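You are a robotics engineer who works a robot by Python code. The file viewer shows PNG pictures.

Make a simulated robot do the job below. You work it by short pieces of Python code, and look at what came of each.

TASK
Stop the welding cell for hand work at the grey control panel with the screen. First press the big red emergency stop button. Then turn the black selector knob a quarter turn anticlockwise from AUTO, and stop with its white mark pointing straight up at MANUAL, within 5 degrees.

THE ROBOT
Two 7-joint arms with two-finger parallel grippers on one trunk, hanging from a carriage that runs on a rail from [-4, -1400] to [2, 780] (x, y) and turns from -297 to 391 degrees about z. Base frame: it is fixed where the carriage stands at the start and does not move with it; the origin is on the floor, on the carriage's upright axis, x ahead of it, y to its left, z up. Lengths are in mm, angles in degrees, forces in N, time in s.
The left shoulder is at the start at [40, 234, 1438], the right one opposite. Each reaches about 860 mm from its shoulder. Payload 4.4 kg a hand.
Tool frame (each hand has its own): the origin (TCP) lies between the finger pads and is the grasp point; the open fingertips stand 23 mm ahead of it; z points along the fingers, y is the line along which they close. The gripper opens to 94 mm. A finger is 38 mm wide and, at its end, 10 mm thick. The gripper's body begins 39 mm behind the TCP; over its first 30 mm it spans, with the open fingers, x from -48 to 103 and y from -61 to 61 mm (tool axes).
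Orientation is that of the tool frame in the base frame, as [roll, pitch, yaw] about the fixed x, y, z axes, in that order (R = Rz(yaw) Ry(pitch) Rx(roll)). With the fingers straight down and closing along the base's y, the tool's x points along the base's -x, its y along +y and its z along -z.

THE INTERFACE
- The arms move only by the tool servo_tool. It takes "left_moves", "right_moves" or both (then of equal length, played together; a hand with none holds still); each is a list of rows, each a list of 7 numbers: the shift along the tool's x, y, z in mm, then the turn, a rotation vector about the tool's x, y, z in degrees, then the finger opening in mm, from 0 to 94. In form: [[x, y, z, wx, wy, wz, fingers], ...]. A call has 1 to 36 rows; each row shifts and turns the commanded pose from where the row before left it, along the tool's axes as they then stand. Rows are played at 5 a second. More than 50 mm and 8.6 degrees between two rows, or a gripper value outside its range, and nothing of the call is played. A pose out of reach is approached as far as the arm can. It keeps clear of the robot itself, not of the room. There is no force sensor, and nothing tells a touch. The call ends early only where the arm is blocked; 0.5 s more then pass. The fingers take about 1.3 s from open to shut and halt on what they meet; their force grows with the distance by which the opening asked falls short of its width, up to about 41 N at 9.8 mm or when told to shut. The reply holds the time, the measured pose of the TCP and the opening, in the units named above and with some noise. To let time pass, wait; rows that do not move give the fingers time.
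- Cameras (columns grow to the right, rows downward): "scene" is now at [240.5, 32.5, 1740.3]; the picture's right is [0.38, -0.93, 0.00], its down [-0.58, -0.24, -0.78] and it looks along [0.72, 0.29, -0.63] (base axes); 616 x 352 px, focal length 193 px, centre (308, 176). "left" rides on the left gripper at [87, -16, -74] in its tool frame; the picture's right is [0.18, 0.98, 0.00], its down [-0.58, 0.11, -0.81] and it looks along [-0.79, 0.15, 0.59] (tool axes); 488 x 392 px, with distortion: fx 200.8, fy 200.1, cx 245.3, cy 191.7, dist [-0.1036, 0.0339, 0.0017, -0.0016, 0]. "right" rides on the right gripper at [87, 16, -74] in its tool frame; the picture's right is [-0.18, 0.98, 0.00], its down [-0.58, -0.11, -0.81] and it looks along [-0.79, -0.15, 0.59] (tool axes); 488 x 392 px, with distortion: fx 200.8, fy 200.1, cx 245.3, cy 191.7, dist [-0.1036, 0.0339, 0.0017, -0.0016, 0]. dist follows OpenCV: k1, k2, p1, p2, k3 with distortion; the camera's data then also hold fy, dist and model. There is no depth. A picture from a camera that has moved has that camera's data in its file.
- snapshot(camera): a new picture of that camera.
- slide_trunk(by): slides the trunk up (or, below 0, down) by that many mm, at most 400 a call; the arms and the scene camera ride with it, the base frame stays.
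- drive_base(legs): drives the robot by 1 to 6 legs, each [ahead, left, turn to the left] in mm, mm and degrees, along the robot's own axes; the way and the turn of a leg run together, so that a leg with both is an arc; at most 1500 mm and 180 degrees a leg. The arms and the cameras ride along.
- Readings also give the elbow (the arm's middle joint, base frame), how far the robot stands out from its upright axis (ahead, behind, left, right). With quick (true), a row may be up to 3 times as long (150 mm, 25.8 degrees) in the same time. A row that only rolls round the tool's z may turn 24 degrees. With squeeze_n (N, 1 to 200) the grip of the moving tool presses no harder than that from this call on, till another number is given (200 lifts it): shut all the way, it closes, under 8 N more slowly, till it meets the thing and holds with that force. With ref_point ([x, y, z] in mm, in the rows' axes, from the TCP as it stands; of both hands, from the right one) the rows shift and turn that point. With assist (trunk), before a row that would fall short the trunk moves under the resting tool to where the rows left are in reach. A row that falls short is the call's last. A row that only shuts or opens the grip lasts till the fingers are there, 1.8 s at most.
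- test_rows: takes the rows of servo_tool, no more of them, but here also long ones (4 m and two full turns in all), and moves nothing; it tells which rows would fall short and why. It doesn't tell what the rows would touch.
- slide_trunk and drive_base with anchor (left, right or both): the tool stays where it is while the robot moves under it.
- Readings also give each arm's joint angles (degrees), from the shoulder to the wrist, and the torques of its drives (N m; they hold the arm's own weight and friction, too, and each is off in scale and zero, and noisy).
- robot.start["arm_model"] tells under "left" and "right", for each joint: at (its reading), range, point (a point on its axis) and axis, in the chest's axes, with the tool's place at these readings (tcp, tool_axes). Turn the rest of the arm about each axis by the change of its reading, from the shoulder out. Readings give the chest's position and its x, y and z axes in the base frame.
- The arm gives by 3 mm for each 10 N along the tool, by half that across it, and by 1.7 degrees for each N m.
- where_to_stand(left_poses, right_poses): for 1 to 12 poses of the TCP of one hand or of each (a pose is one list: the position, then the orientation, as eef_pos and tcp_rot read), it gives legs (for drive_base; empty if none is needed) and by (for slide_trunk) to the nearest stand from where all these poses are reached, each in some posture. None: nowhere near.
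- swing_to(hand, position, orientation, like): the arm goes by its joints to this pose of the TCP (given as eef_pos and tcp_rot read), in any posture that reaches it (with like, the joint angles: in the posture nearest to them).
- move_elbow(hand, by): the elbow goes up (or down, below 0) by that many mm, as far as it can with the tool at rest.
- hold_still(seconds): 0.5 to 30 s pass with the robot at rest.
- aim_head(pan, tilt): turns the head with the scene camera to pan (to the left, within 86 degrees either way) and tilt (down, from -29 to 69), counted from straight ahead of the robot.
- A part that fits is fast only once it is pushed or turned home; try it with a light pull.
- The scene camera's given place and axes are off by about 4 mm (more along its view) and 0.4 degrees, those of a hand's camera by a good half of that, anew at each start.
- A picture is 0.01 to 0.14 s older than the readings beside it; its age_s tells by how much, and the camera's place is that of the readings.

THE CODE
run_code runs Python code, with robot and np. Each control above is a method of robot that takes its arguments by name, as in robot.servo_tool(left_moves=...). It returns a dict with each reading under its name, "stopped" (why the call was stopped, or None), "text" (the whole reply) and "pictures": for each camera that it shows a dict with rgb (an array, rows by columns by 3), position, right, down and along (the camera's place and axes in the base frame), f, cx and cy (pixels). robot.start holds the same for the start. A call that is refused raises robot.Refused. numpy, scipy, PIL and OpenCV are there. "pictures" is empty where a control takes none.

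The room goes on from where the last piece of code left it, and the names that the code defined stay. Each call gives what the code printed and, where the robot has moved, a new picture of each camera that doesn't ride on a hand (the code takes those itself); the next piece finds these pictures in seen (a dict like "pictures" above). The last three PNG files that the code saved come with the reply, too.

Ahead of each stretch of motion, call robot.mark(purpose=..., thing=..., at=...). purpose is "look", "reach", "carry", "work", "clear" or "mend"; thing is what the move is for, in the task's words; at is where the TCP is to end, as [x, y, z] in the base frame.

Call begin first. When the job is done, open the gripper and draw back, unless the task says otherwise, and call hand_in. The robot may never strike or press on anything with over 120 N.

Request:
begin()

```text
The code runs in /workdir/runs/start0.
time_s: 0.0
left_eef_pos: [282.1, 401.5, 1526.0]
left_tcp_rot: [180.0, 0.0, -179.9]
left_grip_width: 94.0
left_joint angles: [20.5, 119.6, 8.6, 124.1, 130.6, -97.4, 33.7]
left_joint torques: [4.41, 15.03, 6.36, -4.37, 0.14, -0.08, 0.21]
left_elbow: [4.6, 557.1, 1625.4]
right_eef_pos: [524.5, -358.4, 1515.6]
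right_tcp_rot: [179.9, 0.0, 179.9]
right_grip_width: 93.8
right_joint angles: [110.8, 52.4, -81.7, 86.3, -77.9, 115.2, -142.4]
right_joint torques: [18.4, -5.55, 7.88, -4.62, 0.14, 0.15, 0.28]
right_elbow: [275.8, -512.7, 1532.3]
trunk travel left (down, up): [-575.0, 195.0]
robot x, y, heading: [2.0, -0.4, -0.0]
stands out: [580.0, 94.0, 642.0, 585.0]
chest position: [0.1, 0.5, 1437.0]
chest axes: [[1.0, 0.0, 0.0], [0.0, 1.0, 0.0], [0.0, 0.0, 1.0]]
head pan, tilt: [22.0, 38.8]
at 0 s; pictures: scene
```

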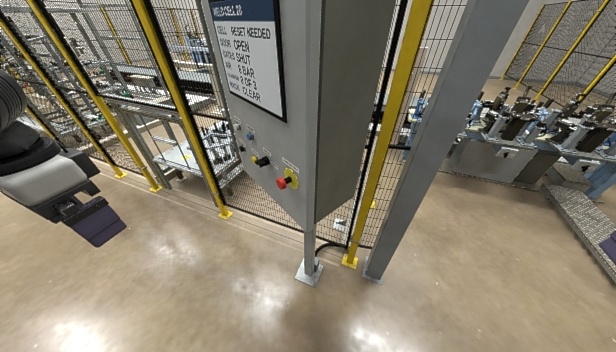

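```python
import json
from PIL import Image
s=robot.start
for k,v in s.items():
    if k not in('pictures','text'): print(k,v)
p=s['pictures']['scene']
print({k:v for k,v in p.items() if k!='rgb'})
im=Image.fromarray(p['rgb'])
im.crop((190,0,390,260)).resize((1000,1300),Image.LANCZOS).save('a.png')
for c in ['left','right']:
    r=robot.snapshot(camera=c)
    q=r['pictures'][c]
    print({k:v for k,v in q.items() if k!='rgb'})
    Image.fromarray(q['rgb']).resize((976,784),Image.LANCZOS).save(c+'.png')
```

```text
stopped None
time_s 0.0
left_eef_pos [282.1, 401.5, 1526.0]
left_tcp_rot [180.0, 0.0, -179.9]
left_grip_width 94.0
left_joint angles [20.5, 119.6, 8.6, 124.1, 130.6, -97.4, 33.7]
left_joint torques [4.41, 15.03, 6.36, -4.37, 0.14, -0.08, 0.21]
left_elbow [4.6, 557.1, 1625.4]
right_eef_pos [524.5, -358.4, 1515.6]
right_tcp_rot [179.9, 0.0, 179.9]
right_grip_width 93.8
right_joint angles [110.8, 52.4, -81.7, 86.3, -77.9, 115.2, -142.4]
right_joint torques [18.4, -5.55, 7.88, -4.62, 0.14, 0.15, 0.28]
right_elbow [275.8, -512.7, 1532.3]
trunk travel left (down, up) [-575.0, 195.0]
robot x, y, heading [2.0, -0.4, -0.0]
stands out [580.0, 94.0, 642.0, 585.0]
chest position [0.1, 0.5, 1437.0]
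chest axes [[1.0, 0.0, 0.0], [0.0, 1.0, 0.0], [0.0, 0.0, 1.0]]
head pan, tilt [22.0, 38.8]
arm_model {'left': {'at': [20.53, 119.62, 8.63, 124.1, 130.61, -97.35, 33.67], 'range': [[-66.0, 170.0], [-23.0, 147.0], [-147.0, 147.0], [2.0, 144.0], [-164.0, 164.0], [-115.0, 115.0], [-172.0, 172.0]], 'point': [[40.0, 161.4, 0.0], [40.0, 234.3, 0.0], [20.5, 332.0, 52.0], [2.6, 557.6, 188.0], [99.6, 521.7, 221.6], [282.4, 400.2, 250.2], [282.5, 400.2, 195.2]], 'axis': [[0.0, -1.0, 0.0], [0.9365, 0.0, 0.3507], [0.1733, -0.8693, -0.4628], [0.442, 0.4886, -0.7523], [-0.826, 0.5488, -0.1289], [-0.5533, -0.833, -0.0008], [-0.0012, -0.0001, 1.0]], 'slides': [False, False, False, False, False, False, False], 'tcp': [282.6, 400.2, 88.2], 'tool_axes': [[-1.0, -0.0013, -0.0012], [-0.0013, 1.0, 0.0001], [0.0012, 0.0001, -1.0]]}, 'right': {'at': [110.76, 52.37, -81.73, 86.33, -77.91, 115.16, -142.39], 'range': [[-66.0, 170.0], [-23.0, 147.0], [-147.0, 147.0], [2.0, 144.0], [-164.0, 164.0], [-115.0, 115.0], [-172.0, 172.0]], 'point': [[40.0, -161.4, 0.0], [40.0, -234.4, 0.0], [104.1, -323.3, 24.3], [275.1, -512.0, 93.9], [366.3, -480.4, 144.2], [525.0, -358.2, 238.3], [525.0, -358.2, 183.3]], 'axis': [[0.0, -1.0, 0.0], [0.3544, 0.0, -0.9351], [0.5709, -0.792, 0.2164], [-0.4572, -0.0878, 0.885], [0.717, 0.5523, 0.4252], [-0.6103, 0.7922, 0.0], [0.0, 0.0, -1.0]], 'slides': [False, False, False, False, False, False, False], 'tcp': [525.0, -358.2, 76.3], 'tool_axes': [[-1.0, 0.0, 0.0], [0.0, 1.0, 0.0], [0.0, 0.0, -1.0]]}}
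{'position': array([ 240.5,   32.5, 1740.3]), 'right': array([ 0.3754, -0.9269,  0.    ]), 'down': array([-0.581 , -0.2353, -0.7791]), 'along': array([ 0.7222,  0.2925, -0.6268]), 'f': 193.1, 'cx': 308.0, 'cy': 176.0, 'age_s': 0.042}
{'position': array([ 195.5,  383.7, 1601. ]), 'right': array([-1.852e-01,  9.827e-01,  5.000e-04]), 'down': array([0.5796, 0.1088, 0.8076]), 'along': array([ 0.7935,  0.1499, -0.5897]), 'f': 200.8, 'cx': 245.3, 'cy': 191.7, 'fy': 200.1, 'dist': array([-0.1036,  0.0339,  0.0017, -0.0016,  0.    ]), 'model': 'radial', 'age_s': 0.054}
{'position': array([ 436.4, -343.4, 1586.6]), 'right': array([1.849e-01, 9.828e-01, 1.000e-04]), 'down': array([ 0.5817, -0.1096,  0.806 ]), 'along': array([ 0.7921, -0.1489, -0.5919]), 'f': 200.8, 'cx': 245.3, 'cy': 191.7, 'fy': 200.1, 'dist': array([-0.1036,  0.0339,  0.0017, -0.0016,  0.    ]), 'model': 'radial', 'age_s': 0.047}
at 0 s; pictures: a.png, left.png, right.png
```

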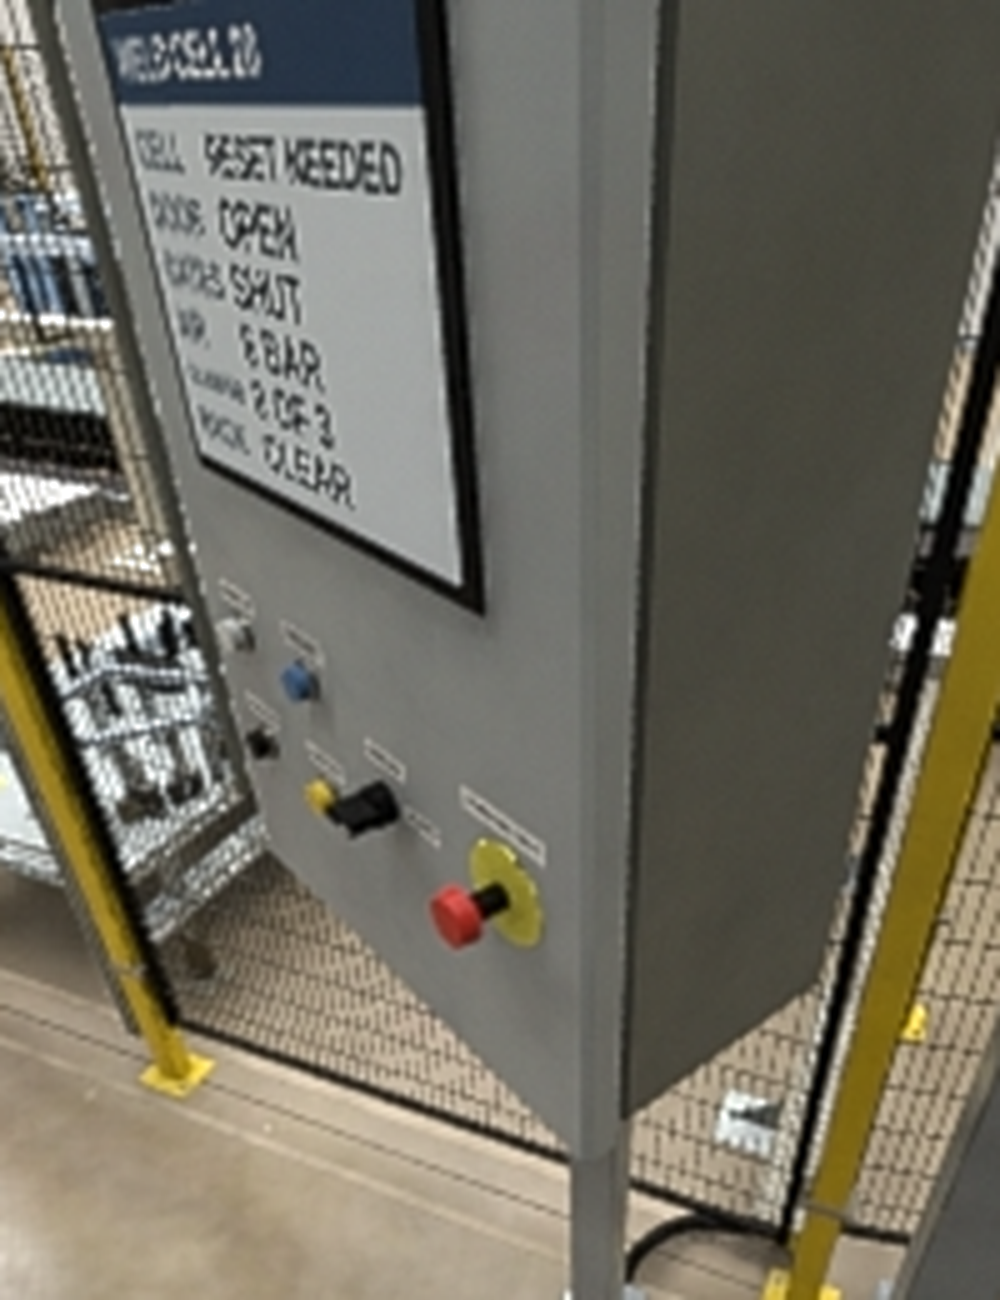

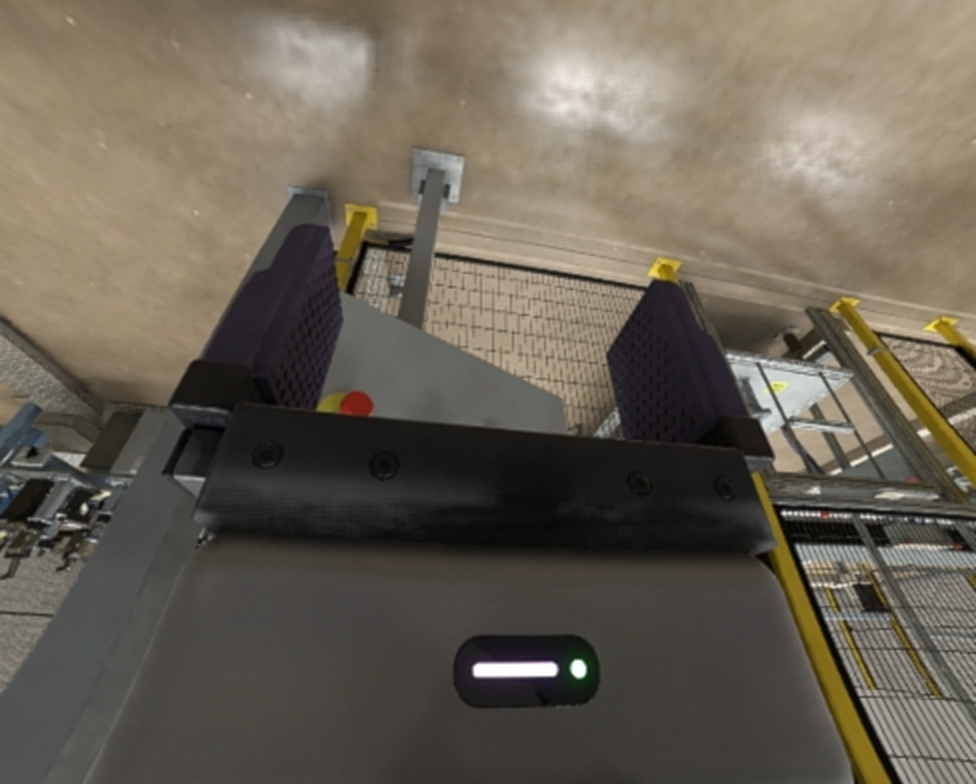

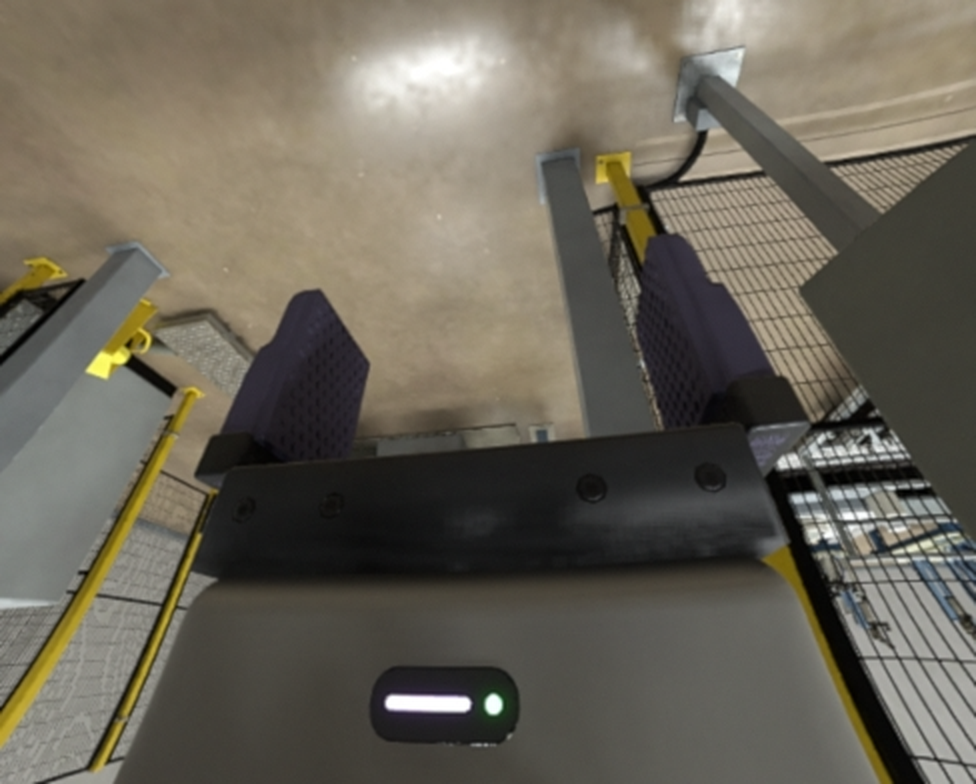

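```python
import cv2
from scipy.spatial.transform import Rotation as Rot
np.set_printoptions(precision=2,suppress=True)
def ray(p,u,v):
    if 'dist' in p:
        K=np.array([[p['f'],0,p['cx']],[0,p['fy'],p['cy']],[0,0,1]])
        x,y=cv2.undistortPointsIter(np.array([[[u,v]]],float),K,np.array(p['dist'],float),None,None,(3,100,1e-9))[0,0]
    else:
        x,y=(u-p['cx'])/p['f'],(v-p['cy'])/p['f']
    d=np.array(p['along'])+x*np.array(p['right'])+y*np.array(p['down'])
    return np.array(p['position'],float),d/np.linalg.norm(d)
def proj(p,X):
    d=np.array(X,float)-p['position']
    x,y,z=d@p['right'],d@p['down'],d@p['along']
    x/=z;y/=z
    if 'dist' in p:
        k1,k2,p1,p2,k3=p['dist'];r2=x*x+y*y
        f=1+k1*r2+k2*r2*r2+k3*r2**3
        x,y=x*f+2*p1*x*y+p2*(r2+2*x*x),y*f+p1*(r2+2*y*y)+2*p2*x*y
        return np.array([p['cx']+p['f']*x,p['cy']+p['fy']*y])
    return np.array([p['cx']+p['f']*x,p['cy']+p['f']*y])
def tri(rays):
    A=np.zeros((3,3));b=np.zeros(3)
    for o,d in rays:
        M=np.eye(3)-np.outer(d,d);A+=M;b+=M@o
    X=np.linalg.solve(A,b)
    return X,[float(np.linalg.norm((np.eye(3)-np.outer(d,d))@(X-o))) for o,d in rays]
def hit(r,P,n):
    o,d=r;n=np.array(n,float);return o+d*((np.array(P)-o)@n)/(d@n)
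S0=robot.start['pictures']['scene']
L0=robot.snapshot(camera='left')['pictures']['left']
R0=robot.snapshot(camera='right')['pictures']['right']
def crop(p,box,name,k=8):
    im=Image.fromarray(p['rgb']).crop(box)
    im.resize((im.width*k,im.height*k),Image.BICUBIC).save(name)
crop(S0,(220,100,340,240),'a.png',8)
crop(L0,(150,130,300,230),'b.png',8)
print(tri([ray(S0,281,183),ray(L0,178,202)]))
print('foot',hit(ray(S0,308,273),[0,0,0],[0,0,1]),hit(ray(L0,219,88),[0,0,0],[0,0,1]),hit(ray(R0,354,43),[0,0,0],[0,0,1]))
```

```text
(array([ 650.68,  294.  , 1322.51]), [2.723941231379458, 2.7239412313794884])
foot [976.07 330.43   0.  ] [992.46 320.33   0.  ] [989.92 316.07   0.  ]
at 0 s; pictures: a.png, b.png
```

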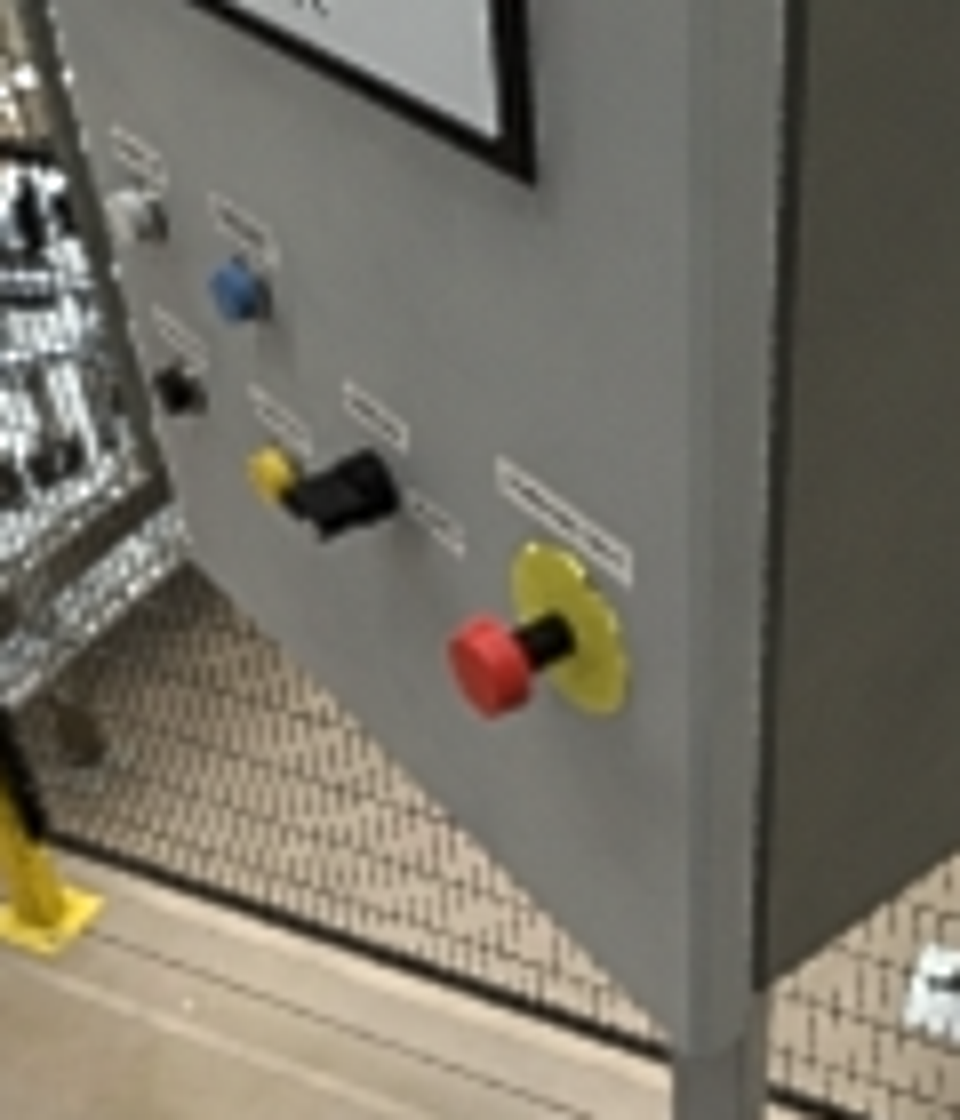

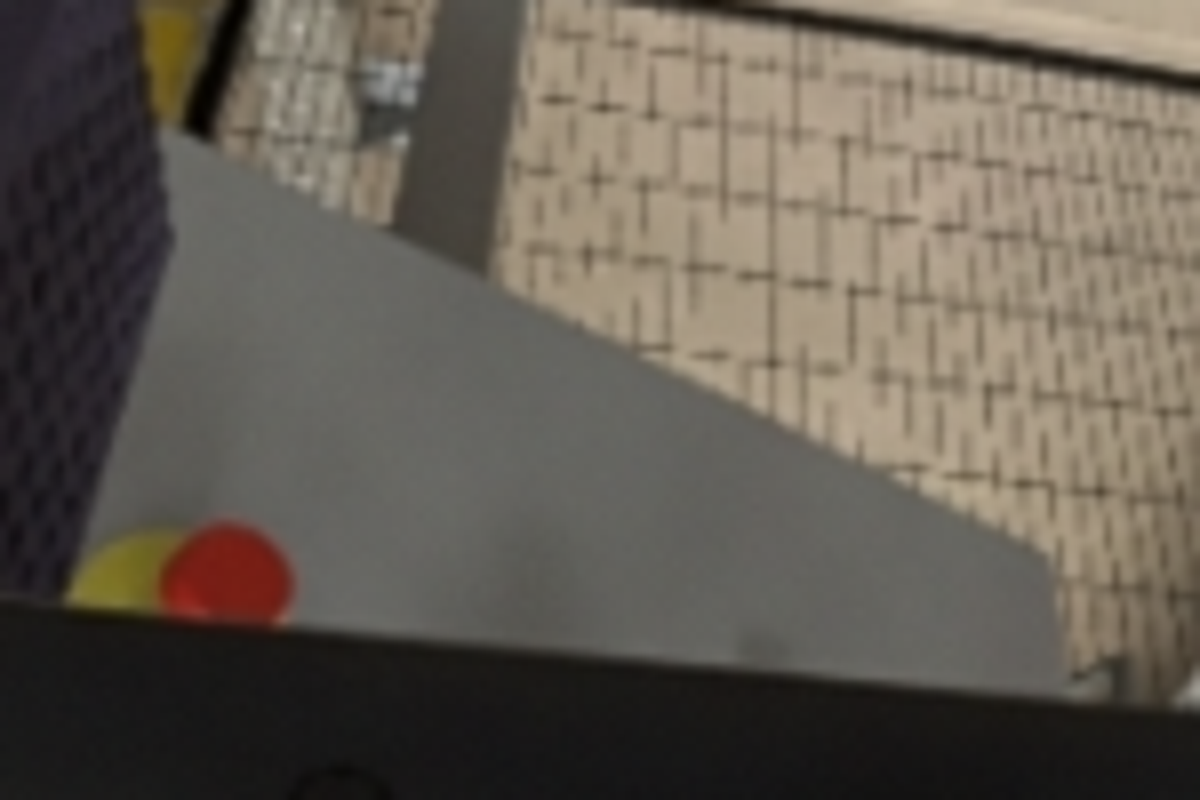

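```python
def sc(x,y): return (220+x/8,100+y/8)
def lc(x,y): return (150+x/8,130+y/8)
def pl(p,a,b):
    n=np.cross(ray(p,*a)[1],ray(p,*b)[1]);return n/np.linalg.norm(n)
n1=pl(S0,sc(190,565),sc(680,1040)); n2=pl(L0,lc(170,128),lc(1048,552)); n3=pl(S0,sc(190,0),sc(533,183))
for n in(n1,n2,n3):
    d=np.cross(n,[0,0,1]);d/=np.linalg.norm(d);print(d,np.degrees(np.arctan2(d[1],d[0])))
d=np.cross(n1,n2);print(d/np.linalg.norm(d))
C,e=tri([ray(S0,*sc(190,565)),ray(L0,*lc(1048,552))]);print('corner',C,e)
print('red',tri([ray(S0,*sc(482,672)),ray(L0,*lc(228,585))]))
d=np.cross(n2,[0,0,1]);d/=np.linalg.norm(d)
N=np.cross(d,[0,0,1]); N*=np.sign(N[0]); print(N)
for nm,q in dict(yel=(570,628),knob=(372,485),ybtn=(290,480),blue=(255,295),corner=(690,1045),man=(376,415),auto=(438,527),scr=(533,183)).items():
    print(nm,hit(ray(S0,*sc(*q)),C,N))
```

```text
[ 0.45  0.9  -0.  ] 63.509187102474264
[-0.45 -0.89  0.  ] -117.0185916812208
[ 0.46  0.89 -0.  ] 62.72314161889951
[0.44 0.9  0.02]
corner [ 890.66  676.24 1101.03] [1.649302042179513, 1.6493020421794258]
red (array([ 647.25,  295.15, 1324.53]), [0.30022521685121706, 0.3002252168509037])
[ 0.89 -0.45 -0.  ]
yel [ 685.41  273.74 1324.89]
knob [ 758.39  416.85 1315.04]
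ybtn [ 801.97  502.31 1268.95]
blue [ 800.65  499.73 1380.86]
corner [ 650.83  205.93 1113.31]
man [ 751.36  403.06 1362.05]
auto [ 731.36  363.85 1322.26]
scr [ 686.95  276.76 1521.21]
at 0 s; pictures: none, as the robot has not moved
```

```python
from scipy.spatial.transform import Slerp
def Rm(rpy): return Rot.from_euler('xyz',rpy,degrees=True).as_matrix()
def rpy(R): return Rot.from_matrix(R).as_euler('xyz',degrees=True)
def frame(N,roll=0):
    z=np.array(N,float);z/=np.linalg.norm(z);x=np.array([0,0,-1.]);x-=z*(x@z);x/=np.linalg.norm(x);y=np.cross(z,x)
    return np.c_[x,y,z]@Rot.from_euler('z',roll,degrees=True).as_matrix()
def to_rows(p0,R0_,poses):
    rows=[];p,R=np.array(p0,float),R0_
    for q,Q,g in poses:
        rows.append([*map(float,R.T@(q-p)),*map(float,Rot.from_matrix(R.T@Q).as_rotvec(degrees=True)),float(g)])
        p,R=q,Q
    return rows
def ease(n,a=0.25):
    t=(np.arange(2000)+.5)/2000
    v=np.minimum(1,np.minimum(t,1-t)/a);s=np.r_[0,np.cumsum(v)];s/=s[-1]
    return np.interp(np.arange(1,n+1)/n,np.linspace(0,1,2001),s)
def seg(p0,Ra,p1,Rb,g0,g1,n,ctrl=None,a=0.25):
    sl=Slerp([0,1],Rot.from_matrix([Ra,Rb]));out=[]
    p0=np.array(p0,float);p1=np.array(p1,float)
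    for s in ease(n,a):
        s=min(s,1.0)
        if ctrl is None: q=p0+(p1-p0)*s
        elif len(ctrl)==2: q=(1-s)**3*p0+3*s*(1-s)**2*ctrl[0]+3*s*s*(1-s)*ctrl[1]+s**3*p1
        else: q=(1-s)**2*p0+2*s*(1-s)*ctrl[0]+s*s*p1
        out.append((q,sl(s).as_matrix(),g0+(g1-g0)*s))
    return out
N=np.array([np.cos(np.radians(-27)),np.sin(np.radians(-27)),0]);U=np.array([-N[1],N[0],0]);Z=np.array([0,0,1.])
red=np.array([647.3,295.1,1324.5]);knob=np.array([758,417,1320.])
P0=np.array(robot.start['left_eef_pos']);RR0=Rm(robot.start['left_tcp_rot'])
for rollp,rollk in((0,90),(90,90),(0,-90)):
    Ra=frame(N,rollp);Rk=frame(N,rollk);Re=frame(N,rollk-90)
    poses=[(red-110*N,Ra,0),(red-10*N,Ra,0),(red-70*N,Ra,0),(knob-120*N,Rk,50),(knob-40*N,Rk,50),(knob-40*N,Re,0),(knob-150*N,Re,50)]
    r=robot.test_rows(left_moves=to_rows(P0,RR0,poses))
    print(rollp,rollk,r['text'])
print(frame(N,90), U)
```

```text
0 90 every row is in reach
90 90 left hand would fall short: row 6, 7 (row 6: joint 1, 2, 7 at its end (1 is at the shoulder); short by 2.0 mm and 39.0 degrees; another posture of the arm reaches the last pose; with assist the robot looks for a place from which the rows are in reach)
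0 -90 left hand would fall short: row 6, 7 (row 6: joint 3, 7 at its end (1 is at the shoulder); short by 2.0 mm and 36.0 degrees; another posture of the arm reaches the last pose; with assist the robot looks for a place from which the rows are in reach)
[[ 0.45  0.    0.89]
 [ 0.89  0.   -0.45]
 [-0.    1.    0.  ]] [0.45 0.89 0.  ]
at 0 s; pictures: scene
```

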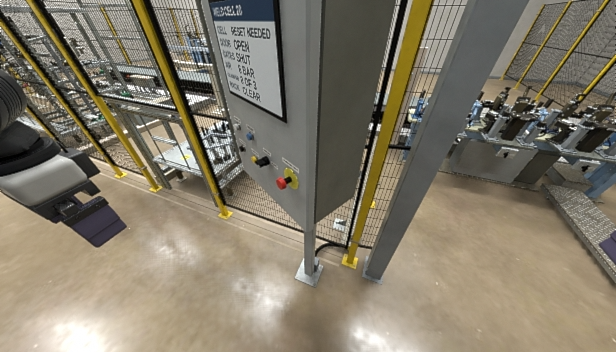

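```python
Ra=frame(N,0);Rk=frame(N,90)
A=red-100*N
path=seg(P0,RR0,A,Ra,94,0,16)
rest=[(red-10*N,Ra,0),(red-70*N,Ra,0),(knob-120*N,Rk,50),(knob-40*N,Rk,50),(knob-40*N,Ra,0),(knob-150*N,Ra,50)]
t=robot.test_rows(left_moves=to_rows(P0,RR0,path+rest));print(t['text'])
rows=to_rows(P0,RR0,path)
print(np.abs(np.array(rows)).max(0), max(np.linalg.norm(r[3:6]) for r in rows))
if 'every row' in t['text']:
    robot.mark(purpose='reach',thing='big red emergency stop button',at=[float(x) for x in A])
    r=robot.servo_tool(left_moves=rows);print(r['text'])
    cmd=(A.copy(),Ra.copy())
    r1=robot.snapshot(camera='left');L1=r1['pictures']['left'];print(r1['text'])
    Image.fromarray(L1['rgb']).resize((1464,1176),Image.BICUBIC).save('left.png')
```

```text
left hand would fall short: row 21, 22 (row 21: joint 1, 2, 7 at its end (1 is at the shoulder); short by 2.0 mm and 39.0 degrees; another posture of the arm reaches the last pose; with assist the robot looks for a place from which the rows are in reach)
[18.19  4.63 28.75  1.77  7.35  1.77 93.02] 7.762229431427768
at 0 s; pictures: scene
```

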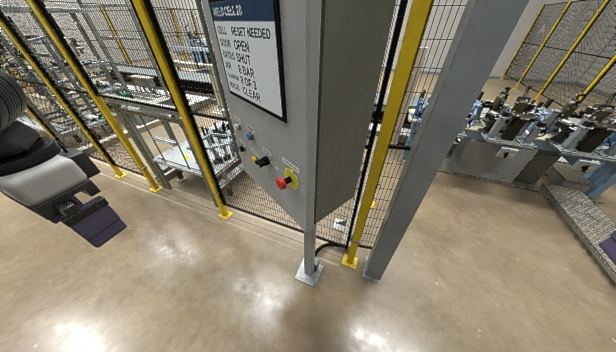

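```python
from scipy.optimize import least_squares
AM=robot.start['arm_model']['left']
chest=np.array(robot.start['chest position'])
def fk(q,AM=AM,chest=chest):
    R=np.eye(3);t=np.zeros(3);pts=[]
    for i in range(7):
        a=np.array(AM['axis'][i]);a/=np.linalg.norm(a);P=np.array(AM['point'][i])
        pts.append(R@P+t+chest)
        Ri=Rot.from_rotvec(a*np.radians(q[i]-AM['at'][i])).as_matrix()
        t=t+R@(P-Ri@P);R=R@Ri
    return R@np.array(AM['tcp'])+t+chest,R@np.array(AM['tool_axes']).T,pts
q0=np.array(AM['at']);lo,hi=np.array(AM['range']).T
print(fk(q0)[:2])
def ik(p,R,qi,w=0.02):
    def f(q):
        a,B,_=fk(q)
        return np.r_[(a-p),Rot.from_matrix(B.T@R).as_rotvec(degrees=True)*3,w*(q-qi)]
    s=least_squares(f,np.clip(qi,lo+1e-3,hi-1e-3),bounds=(lo,hi));return s.x,np.linalg.norm(s.fun[:6])
def sim(poses,q):
    for p,R,g in poses:
        q,e=ik(p,R,q);print(np.round(q),round(e,1),np.round(fk(q)[2][3]))
    return q
q=sim(path,q0)
print()
q=sim(seg(A,Ra,knob-120*N,Rk,0,0,8)+seg(knob-120*N,Rk,knob-40*N,Rk,0,0,2)+seg(knob-40*N,Rk,knob-40*N,Ra,0,0,6),q)
```

```text
(array([ 282.7,  400.7, 1525.2]), array([[-1., -0.,  0.],
       [-0.,  1.,  0.],
       [-0.,  0., -1.]]))
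[ 21. 119.   9. 124. 130. -97.  34.] 0.0 [   3.  560. 1623.]
[ 20. 118.   9. 125. 128. -94.  34.] 0.0 [   6.  564. 1616.]
[ 20. 116.   9. 126. 124. -90.  34.] 0.0 [  12.  570. 1604.]
[ 20. 112.   8. 128. 119. -84.  35.] 0.0 [  20.  580. 1585.]
[ 19. 108.   7. 130. 112. -78.  35.] 0.0 [  30.  589. 1562.]
[ 19. 104.   6. 131. 104. -72.  36.] 0.0 [  40.  598. 1534.]
[ 18.  99.   3. 133.  95. -66.  36.] 0.0 [  51.  605. 1503.]
[ 18.  93.   0. 133.  85. -61.  37.] 0.0 [  63.  609. 1467.]
[ 17.  91.  -4. 133.  76. -51.  37.] 0.0 [  69.  609. 1450.]
[ 16.  84.  -5. 132.  66. -46.  36.] 0.0 [  81.  607. 1405.]
[ 15.  77.  -7. 129.  58. -41.  33.] 0.0 [  93.  599. 1359.]
[ 14.  70.  -9. 126.  52. -34.  29.] 0.0 [ 103.  585. 1317.]
[ 15.  65. -12. 122.  48. -26.  24.] 0.0 [ 112.  572. 1287.]
[ 16.  62. -15. 118.  47. -20.  20.] 0.0 [ 119.  562. 1271.]
[ 17.  61. -17. 116.  47. -16.  18.] 0.0 [ 124.  558. 1264.]
[ 17.  60. -18. 115.  47. -14.  17.] 0.0 [ 126.  556. 1262.]

[ 19.  62. -20. 114.  47. -12.  15.] 0.0 [ 128.  561. 1272.]
[ 24.  66. -28. 110.  45.  -7.   9.] 0.0 [ 133.  572. 1299.]
[ 34.  70. -40. 105.  40.  -1.   3.] 0.0 [ 142.  580. 1330.]
[ 43.  72. -51. 100.  31.   5.  -0.] 0.0 [ 151.  583. 1348.]
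[ 50.  71. -57.  94.  22.   9.  -5.] 0.0 [ 161.  582. 1357.]
[ 53.  70. -60.  88.  13.  13. -11.] 0.0 [ 171.  578. 1359.]
[ 55.  69. -61.  83.   8.  16. -16.] 0.0 [ 180.  575. 1357.]
[ 55.  68. -61.  81.   6.  17. -18.] 0.0 [ 183.  573. 1357.]
[ 61.  63. -65.  75.   3.  17. -16.] 0.0 [ 218.  555. 1353.]
[ 65.  57. -69.  68.   1.  18. -14.] 0.0 [ 253.  532. 1352.]
[ 66.  57. -70.  68.   4.  18.  -9.] 0.0 [ 254.  533. 1354.]
[ 68.  57. -74.  68.  10.  18.   4.] 0.0 [ 255.  534. 1362.]
[ 71.  58. -78.  68.  17.  19.  19.] 0.0 [ 256.  535. 1369.]
[ 74.  58. -83.  68.  24.  19.  35.] 0.0 [ 257.  536. 1377.]
[ 76.  58. -87.  68.  29.  20.  49.] 0.0 [ 259.  536. 1384.]
[ 77.  58. -89.  68.  31.  20.  54.] 0.0 [ 259.  536. 1387.]
at 0 s; pictures: none, as the robot has not moved
```

```python
print({k:v for k,v in t.items() if k!='pictures'}.keys())
def plan(dz,da=100,dk=120,back=70):
    o=np.array([0,0,dz]);r_=red+o;k_=knob+o
    path=seg(P0,RR0,r_-da*N,Ra,94,0,16)
    rest=[(r_-10*N,Ra,0),(r_-back*N,Ra,0),(k_-dk*N,Rk,50),(k_-40*N,Rk,50),(k_-40*N,Ra,0),(k_-150*N,Ra,50)]
    return path,rest
for dz in (-150,0,100,200,300):
    for da,dk,back in((100,120,70),(110,120,70),(100,140,100),(100,110,50)):
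        a,b=plan(dz,da,dk,back)
        print(dz,da,dk,back,robot.test_rows(left_moves=to_rows(P0,RR0,a+b))['text'][:120])
```

```text
dict_keys(['stopped', 'text', 'left hand would fall short'])
-150 100 120 70 every row is in reach
-150 110 120 70 every row is in reach
-150 100 140 100 every row is in reach
-150 100 110 50 every row is in reach
0 100 120 70 left hand would fall short: row 21, 22 (row 21: joint 1, 2, 7 at its end (1 is at the shoulder); short by 2.0 mm and 39.
0 110 120 70 every row is in reach
0 100 140 100 left hand would fall short: row 21, 22 (row 21: joint 1, 2, 7 at its end (1 is at the shoulder); short by 2.0 mm and 39.
0 100 110 50 left hand would fall short: row 21, 22 (row 21: joint 1, 2, 7 at its end (1 is at the shoulder); short by 2.0 mm and 39.
100 100 120 70 left hand would fall short: row 21, 22 (row 21: joint 7 at its end (1 is at the shoulder); short by 0.0 mm and 44.0 degr
100 110 120 70 left hand would fall short: row 21, 22 (row 21: joint 7 at its end (1 is at the shoulder); short by 0.0 mm and 45.0 degr
100 100 140 100 left hand would fall short: row 21, 22 (row 21: joint 7 at its end (1 is at the shoulder); short by 0.0 mm and 44.0 degr
100 100 110 50 left hand would fall short: row 21, 22 (row 21: joint 7 at its end (1 is at the shoulder); short by 0.0 mm and 44.0 degr
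200 100 120 70 every row is in reach
200 110 120 70 every row is in reach
200 100 140 100 every row is in reach
200 100 110 50 every row is in reach
300 100 120 70 every row is in reach
300 110 120 70 every row is in reach
300 100 140 100 every row is in reach
300 100 110 50 every row is in reach
at 0 s; pictures: scene
```

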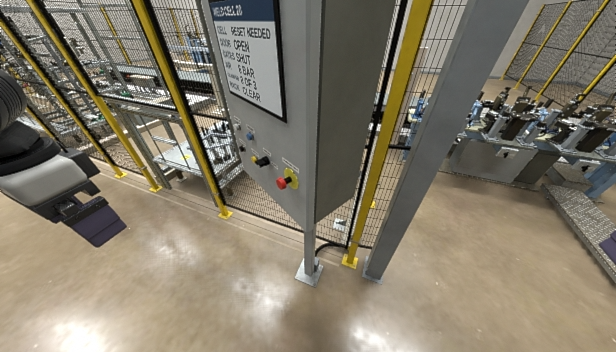

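```python
for dz in (200,260):
    o=np.array([0,0,dz]);r_=red+o;k_=knob+o
    print(dz)
    q=sim(seg(P0,RR0,r_-100*N,Ra,94,0,6)+seg(r_-100*N,Ra,r_-10*N,Ra,0,0,1)+seg(r_-70*N,Ra,k_-120*N,Rk,0,0,4)+seg(k_-120*N,Rk,k_-40*N,Rk,0,0,1)+seg(k_-40*N,Rk,k_-40*N,Ra,0,0,3),q0)
for dz in (160,180,220,240,260):
    for da,dk,back in((100,120,70),(80,110,50)):
        a,b=plan(dz,da,dk,back)
        print(dz,da,dk,back,robot.test_rows(left_moves=to_rows(P0,RR0,a+b))['text'][:120])
```

```text
200
[ 20. 118.  10. 124. 128. -92.  33.] 0.0 [   8.  563. 1617.]
[ 16. 113.  14. 124. 118. -77.  32.] 0.0 [  26.  576. 1594.]
[ 10. 109.  16. 125. 104. -57.  31.] 0.0 [  47.  587. 1568.]
[ -2. 107.  20. 124.  86. -33.  35.] 0.0 [  73.  590. 1555.]
[-31. 104.  42. 119.  50. -15.  58.] 0.0 [ 119.  592. 1522.]
[-51. 104.  61. 116.  29. -12.  72.] 0.0 [ 141.  592. 1498.]
[-66. 117.  73. 104.  20. -12.  82.] 0.0 [ 223.  555. 1508.]
[-52. 109.  58. 109.  17.  -7.  70.] 0.0 [ 165.  581. 1514.]
[-52. 109.  55.  99.   2.   2.  55.] 0.0 [ 165.  581. 1514.]
[-61. 109.  65.  89.  -8.  12.  32.] 0.0 [ 175.  580. 1497.]
[-66. 109.  71.  83.  -9.  16.  17.] 0.0 [ 183.  578. 1489.]
[-66. 123.  64.  70.  16.  17.  -2.] 0.0 [ 252.  535. 1516.]
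[-63. 124.  59.  70.  25.  18.  16.] 0.0 [ 252.  532. 1526.]
[-59. 125.  50.  70.  38.  20.  47.] 0.0 [ 252.  527. 1543.]
[-56. 127.  45.  70.  45.  21.  67.] 0.0 [ 253.  522. 1553.]
260
[ 19. 118.  11. 123. 128. -93.  33.] 0.0 [   8.  561. 1620.]
[ 16. 115.  15. 122. 120. -78.  30.] 0.0 [  24.  570. 1605.]
[ 10. 112.  19. 122. 109. -58.  29.] 0.0 [  44.  579. 1589.]
[ -0. 111.  22. 120.  96. -35.  30.] 0.0 [  70.  581. 1581.]
[-21. 110.  36. 116.  69. -15.  46.] 0.0 [ 114.  582. 1562.]
[-36. 108.  51. 113.  52. -12.  56.] 0.0 [ 138.  583. 1538.]
[-55. 120.  67. 101.  42. -11.  65.] 0.0 [ 219.  546. 1548.]
[-36. 114.  45. 105.  40.  -4.  55.] 0.0 [ 158.  568. 1564.]
[-34. 116.  38.  96.  25.   6.  41.] 0.0 [ 160.  564. 1573.]
[-40. 115.  43.  86.  12.  14.  22.] 0.0 [ 172.  564. 1561.]
[-44. 115.  47.  80.   8.  19.  10.] 0.0 [ 181.  564. 1552.]
[-57. 126.  56.  66.  13.  20.   7.] 0.0 [ 252.  521. 1556.]
[-54. 127.  51.  66.  22.  20.  26.] 0.0 [ 251.  518. 1566.]
[-50. 130.  43.  66.  35.  22.  57.] 0.0 [ 251.  510. 1582.]
[-48. 131.  38.  66.  43.  24.  78.] 0.0 [ 251.  504. 1592.]
160 100 120 70 left hand would fall short: row 21, 22 (row 21: joint 7 at its end (1 is at the shoulder); short by 0.0 mm and 52.0 degr
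160 80 110 50 left hand would fall short: row 21, 22 (row 21: joint 7 at its end (1 is at the shoulder); short by 1.0 mm and 52.0 degr
180 100 120 70 every row is in reach
180 80 110 50 every row is in reach
220 100 120 70 every row is in reach
220 80 110 50 every row is in reach
240 100 120 70 every row is in reach
240 80 110 50 every row is in reach
260 100 120 70 every row is in reach
260 80 110 50 every row is in reach
at 0 s; pictures: scene
```

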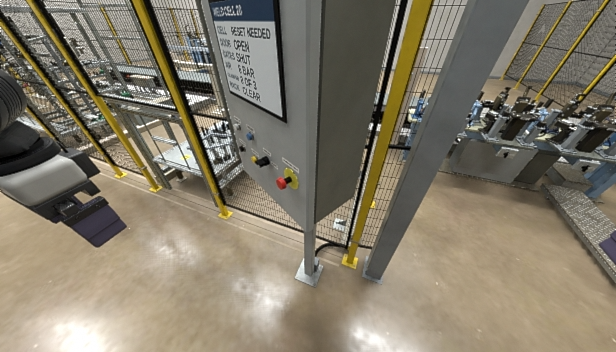

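```python
def plan2(o,da=100,dk=120,back=70):
    r_=red+o;k_=knob+o
    path=seg(P0,RR0,r_-da*N,Ra,94,0,18)
    rest=[(r_-10*N,Ra,0),(r_-back*N,Ra,0),(k_-dk*N,Rk,50),(k_-40*N,Rk,50),(k_-40*N,Ra,0),(k_-150*N,Ra,50)]
    return path,rest
for dy in (150,200,250,300,350,400):
    for da,dk,back in((100,120,70),(80,110,50)):
        a,b=plan2(np.array([0,-dy,0]),da,dk,back)
        print(dy,da,dk,back,robot.test_rows(left_moves=to_rows(P0,RR0,a+b))['text'][:160])
for dy in (250,350):
    o=np.array([0,-dy,0]);r_=red+o;k_=knob+o
    print(dy)
    q=sim(seg(P0,RR0,r_-100*N,Ra,94,0,6)+seg(r_-100*N,Ra,r_-10*N,Ra,0,0,1)+seg(r_-70*N,Ra,k_-120*N,Rk,0,0,4)+seg(k_-120*N,Rk,k_-40*N,Rk,0,0,1)+seg(k_-40*N,Rk,k_-40*N,Ra,0,0,3),q0)
```

```text
150 100 120 70 left hand would fall short: row 19, 23, 24 (row 19: joint 1, 2 at its end (1 is at the shoulder); short by 8.0 mm and 0.0 degrees; another posture of the arm re
150 80 110 50 left hand would fall short: row 19, 23, 24 (row 19: joint 1, 2 at its end (1 is at the shoulder); short by 8.0 mm and 0.0 degrees; another posture of the arm re
200 100 120 70 left hand would fall short: row 19, 20, 22, 23 (row 19: joint 1, 2 at its end (1 is at the shoulder); short by 60.0 mm and 0.0 degrees; another posture of the a
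200 80 110 50 left hand would fall short: row 19, 20, 21, 22, 23 (row 19: joint 1, 2 at its end (1 is at the shoulder); short by 59.0 mm and 0.0 degrees; another posture of t
250 100 120 70 left hand would fall short: row 17, 18, 19, 20, 21, 22, 23, 24 (row 17: joint 1, 2 at its end (1 is at the shoulder); short by 14.0 mm and 3.0 degrees; another 
250 80 110 50 left hand would fall short: row 16, 17, 18, 19, 20, 21, 22, 23, 24 (row 16: joint 1, 2 at its end (1 is at the shoulder); short by 11.0 mm and 2.0 degrees; anot
300 100 120 70 left hand would fall short: row 15, 16, 17, 18, 19, 20, 21, 22, 23, 24 (row 15: joint 1, 2 at its end (1 is at the shoulder); short by 18.0 mm and 3.0 degrees; 
300 80 110 50 left hand would fall short: row 15, 16, 17, 18, 19, 20, 21, 22, 23, 24 (row 15: joint 1, 2 at its end (1 is at the shoulder); short by 27.0 mm and 5.0 degrees; 
350 100 120 70 left hand would fall short: row 14, 15, 16, 17, 18, 19, 20, 21, 22, 23, 24 (row 14: joint 1, 2 at its end (1 is at the shoulder); short by 26.0 mm and 4.0 degre
350 80 110 50 left hand would fall short: row 14, 15, 16, 17, 18, 19, 20, 21, 22, 23, 24 (row 14: joint 1, 2 at its end (1 is at the shoulder); short by 35.0 mm and 6.0 degre
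400 100 120 70 left hand would fall short: row 13, 14, 15, 16, 17, 18, 19, 20, 21, 22, 23, 24 (row 13: joint 1, 2 at its end (1 is at the shoulder); short by 26.0 mm and 4.0 d
400 80 110 50 left hand would fall short: row 13, 14, 15, 16, 17, 18, 19, 20, 21, 22, 23, 24 (row 13: joint 1, 2 at its end (1 is at the shoulder); short by 34.0 mm and 5.0 d
250
[ 17. 119.  11. 127. 128. -89.  36.] 0.0 [  14.  560. 1623.]
[  5. 119.  18. 136. 113. -63.  45.] 0.0 [  53.  556. 1631.]
[-19. 122.  31. 141.  72. -44.  74.] 0.0 [ 135.  545. 1626.]
[-53. 127.  50. 139.  22. -50. 104.] 0.0 [ 247.  521. 1566.]
[-66. 142.  45. 128. -16. -60. 128.] 0.0 [ 333.  446. 1543.]
[-66. 147.  41. 123. -25. -60. 135.] 15.9 [ 347.  422. 1548.]
[-66. 147.  47. 111. -22. -40. 135.] 62.4 [ 347.  420. 1550.]
[-66. 147.  41. 117. -27. -54. 124.] 18.1 [ 347.  422. 1548.]
[-66. 147.  35. 111. -34. -56. 103.] 0.0 [ 346.  424. 1547.]
[-62. 147.  27. 106. -41. -54.  85.] 0.0 [ 338.  427. 1561.]
[-62. 147.  24. 103. -45. -53.  75.] 0.0 [ 336.  428. 1565.]
[-66. 147.  35.  93. -44. -36.  72.] 31.4 [ 346.  424. 1546.]
[-66. 147.  35.  93. -44. -36.  97.] 31.4 [ 346.  424. 1546.]
[-66. 147.  35.  93. -44. -36. 137.] 31.4 [ 346.  424. 1546.]
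[-66. 147.  35.  93. -44. -36. 162.] 31.4 [ 346.  424. 1546.]
350
[ 16. 120.  12. 128. 128. -88.  37.] 0.0 [  15.  557. 1629.]
[  1. 125.  22. 137. 114. -58.  49.] 0.0 [  64.  536. 1660.]
[-26. 130.  40. 142.  68. -45.  88.] 0.0 [ 177.  507. 1657.]
[-56. 141.  54. 138.  23. -59. 113.] 0.0 [ 305.  450. 1593.]
[-66. 147.  53. 126.  -6. -53. 123.] 45.7 [ 347.  418. 1553.]
[-66. 147.  51. 123. -15. -46. 126.] 80.9 [ 347.  418. 1552.]
[-66. 147.  54. 113. -13. -33. 126.] 132.3 [ 347.  418. 1554.]
[-66. 147.  50. 118. -17. -42. 114.] 82.3 [ 347.  419. 1552.]
[-66. 147.  46. 114. -22. -44.  89.] 56.9 [ 347.  420. 1550.]
[-66. 147.  42. 109. -28. -45.  67.] 35.5 [ 347.  421. 1548.]
[-66. 147.  40. 107. -31. -45.  56.] 26.7 [ 347.  422. 1547.]
[-66. 147.  45.  99. -29. -30.  55.] 81.2 [ 347.  420. 1549.]
[-66. 147.  45.  99. -29. -30.  80.] 81.2 [ 347.  420. 1549.]
[-66. 147.  45.  99. -29. -30. 120.] 81.2 [ 347.  420. 1549.]
[-66. 147.  45.  99. -29. -30. 145.] 81.2 [ 347.  420. 1549.]
at 0 s; pictures: scene
```

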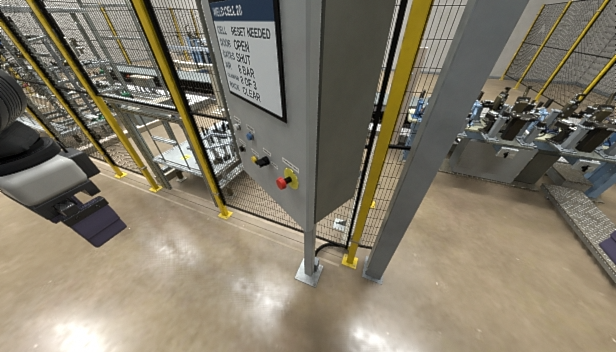

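```python
def ik_el(p,R,qi,ez):
    def f(q):
        a,B,pts=fk(q)
        return np.r_[(a-p),Rot.from_matrix(B.T@R).as_rotvec(degrees=True)*3,0.3*(pts[3][2]-ez),0.001*(q-qi)]
    s=least_squares(f,qi);return s.x,np.linalg.norm(s.fun[:6])
keys=[('pre',red-100*N,Ra),('press',red-10*N,Ra),('back',red-70*N,Ra),('prek',knob-120*N,Ra),('knob',knob-40*N,Ra)]
for ez in (1120,1170,1220,1270,1320,1400):
    print(ez)
    q=np.array([30,40,-20,115,90,-30,60.])
    for nm,p,R in keys:
        q,e=ik_el(p,R,q,ez);print('  ',nm,np.round(q),round(e,1),np.round(fk(q)[2][3]))
```

```text
1120
   pre [ 15.  25.  13. 115.  64. -50. -26.] 0.0 [ 159.  398. 1120.]
   press [ 29.   8.  15. 103.  55. -58. -37.] 0.5 [ 244.  297. 1127.]
   back [ 20.  21.  12. 111.  61. -52. -28.] 0.0 [ 187.  374. 1120.]
   prek [ 35.  21.  27.  83.  73. -65. -54.] 4.3 [ 260.  380. 1169.]
   knob [ 42.  19.  19.  71.  72. -57. -58.] 7.8 [ 299.  365. 1198.]
1170
   pre [ 13.  41.   1. 115.  65. -33. -14.] 0.0 [ 134.  482. 1170.]
   press [ 27.  33.  -8. 103.  59. -34. -16.] 0.0 [ 213.  435. 1170.]
   back [ 18.  39.  -3. 111.  62. -33. -13.] 0.0 [ 161.  470. 1170.]
   prek [ 36.  21.  27.  81.  73. -65. -54.] 0.3 [ 263.  383. 1173.]
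   knob [ 43.  19.  19.  70.  72. -57. -59.] 3.4 [ 302.  368. 1203.]
1220
   pre [ 14.  53.  -8. 115.  60. -22.  -1.] 0.0 [ 126.  529. 1220.]
   press [ 32.  45. -23. 103.  54. -22.   1.] 0.0 [ 208.  492. 1220.]
   back [ 21.  51. -14. 111.  57. -22.   1.] 0.0 [ 155.  520. 1220.]
   prek [ 30.  45.  -2.  81. 102. -38. -53.] 0.0 [ 199.  497. 1220.]
   knob [ 42.  31.   0.  68.  89. -44. -56.] 0.0 [ 277.  430. 1220.]
1270
   pre [ 18.  62. -20. 115.  43. -13.  23.] 0.0 [ 126.  560. 1270.]
   press [ 40.  54. -39. 103.  37. -13.  27.] 0.0 [ 210.  526. 1270.]
   back [ 27.  60. -27. 111.  39. -13.  26.] 0.0 [ 156.  551. 1270.]
   prek [ 33.  56. -20.  81. 124. -26. -62.] 0.0 [ 184.  539. 1270.]
   knob [ 46.  46. -27.  68. 118. -28. -63.] 0.0 [ 255.  494. 1270.]
1320
   pre [ 28.  70. -36. 115.  -2.  -9.  74.] 0.0 [ 132.  580. 1320.]
   press [ 52.  60. -57. 103.  -4. -10.  76.] 0.0 [ 216.  546. 1320.]
   back [ 39.  67. -45. 111.  -4. -10.  75.] 0.0 [ 161.  571. 1320.]
   prek [ 43.  64. -41.  81. -25.  19.  96.] 0.0 [ 180.  563. 1320.]
   knob [ 56.  54. -52.  68. -27.  20.  96.] 0.0 [ 251.  523. 1320.]
1400
   pre [ 71.  77. -87. 115. -55. -18. 135.] 0.0 [ 150.  592. 1400.]
   press [ 80.  63. -95. 103. -50. -18. 134.] 0.0 [ 233.  555. 1400.]
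   back [ 75.  72. -91. 111. -52. -18. 134.] 0.0 [ 179.  582. 1400.]
   prek [  76.   70.  -91.   81. -142.  -21.  227.] 0.0 [ 191.  577. 1400.]
   knob [  81.   58.  -96.   68. -139.  -22.  228.] 0.0 [ 262.  536. 1400.]
at 0 s; pictures: none, as the robot has not moved
```

```python
A=red-120*N
qA,e=ik_el(A,Ra,np.array([14,48,-4,115,62,-27,-7.]),1190);print(qA,e)
ok=True
for s_ in np.linspace(0,1,11):
    p,R,pts=fk(q0+(qA-q0)*s_)
    d=(red-p)@N;print(np.round(p),round(d),np.round(R[:,2],2),np.round(pts[3]))
    ok&=d>100
if ok:
    robot.mark(purpose='reach',thing='big red emergency stop button',at=[float(x) for x in A])
    r=robot.swing_to(hand='left',position=[float(x) for x in A],orientation=[float(x) for x in rpy(Ra)],like=[float(x) for x in qA]);print(r['text'])
    r1=robot.snapshot(camera='left');L1=r1['pictures']['left']
    Image.fromarray(L1['rgb']).resize((1464,1176),Image.BICUBIC).save('left.png')
```

```text
[  8.96  47.01   1.13 117.63  65.65 -28.05 -10.11] 7.670817675024573e-06
[ 283.  401. 1525.] 373 [ 0.  0. -1.] [   3.  558. 1625.]
[ 320.  406. 1500.] 342 [ 0.14 -0.1  -0.99] [  21.  580. 1585.]
[ 356.  409. 1476.] 311 [ 0.26 -0.2  -0.94] [  38.  595. 1543.]
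[ 390.  408. 1453.] 280 [ 0.38 -0.29 -0.88] [  54.  605. 1498.]
[ 422.  405. 1432.] 251 [ 0.49 -0.37 -0.78] [  68.  609. 1452.]
[ 451.  400. 1411.] 222 [ 0.59 -0.44 -0.67] [  81.  607. 1405.]
[ 477.  393. 1392.] 196 [ 0.68 -0.49 -0.55] [  91.  599. 1359.]
[ 499.  384. 1373.] 173 [ 0.75 -0.51 -0.41] [  99.  585. 1313.]
[ 517.  374. 1356.] 152 [ 0.81 -0.51 -0.28] [ 105.  565. 1269.]
[ 531.  363. 1340.] 135 [ 0.86 -0.49 -0.14] [ 109.  539. 1228.]
[ 540.  350. 1325.] 120 [ 0.89 -0.45  0.  ] [ 111.  509. 1190.]
solution.py:74: UserWarning: Gimbal lock detected. Setting third angle to zero since it is not possible to uniquely determine all angles.
time_s: 3.3
left_eef_pos: [539.6, 349.7, 1324.8]
left_tcp_rot: [14.9, 89.9, -11.7]
left_grip_width: 94.0
left_joint angles: [48.5, 78.6, -64.1, 117.3, 125.6, 14.9, -48.5]
left_joint torques: [12.08, 11.74, 9.03, 1.95, 0.0, 0.36, 0.11]
left_elbow: [125.4, 594.4, 1387.9]
right_eef_pos: [524.5, -358.3, 1515.7]
right_tcp_rot: [179.9, 0.0, 179.9]
right_grip_width: 93.8
right_joint angles: [110.2, 52.7, -81.9, 87.0, -78.1, 114.6, -142.2]
right_joint torques: [18.08, -4.91, 7.87, -4.62, 0.19, 0.16, 0.3]
right_elbow: [274.6, -514.4, 1532.9]
trunk travel left (down, up): [-575.0, 195.0]
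robot x, y, heading: [2.0, -0.4, -0.0]
stands out: [587.0, 94.0, 670.0, 587.0]
chest position: [-0.7, 0.6, 1444.6]
chest axes: [[1.0, 0.0, 0.0], [0.0, 1.0, 0.0], [0.0, 0.0, 1.0]]
head pan, tilt: [22.0, 38.8]
at 3 s; pictures: scene, left.png
```

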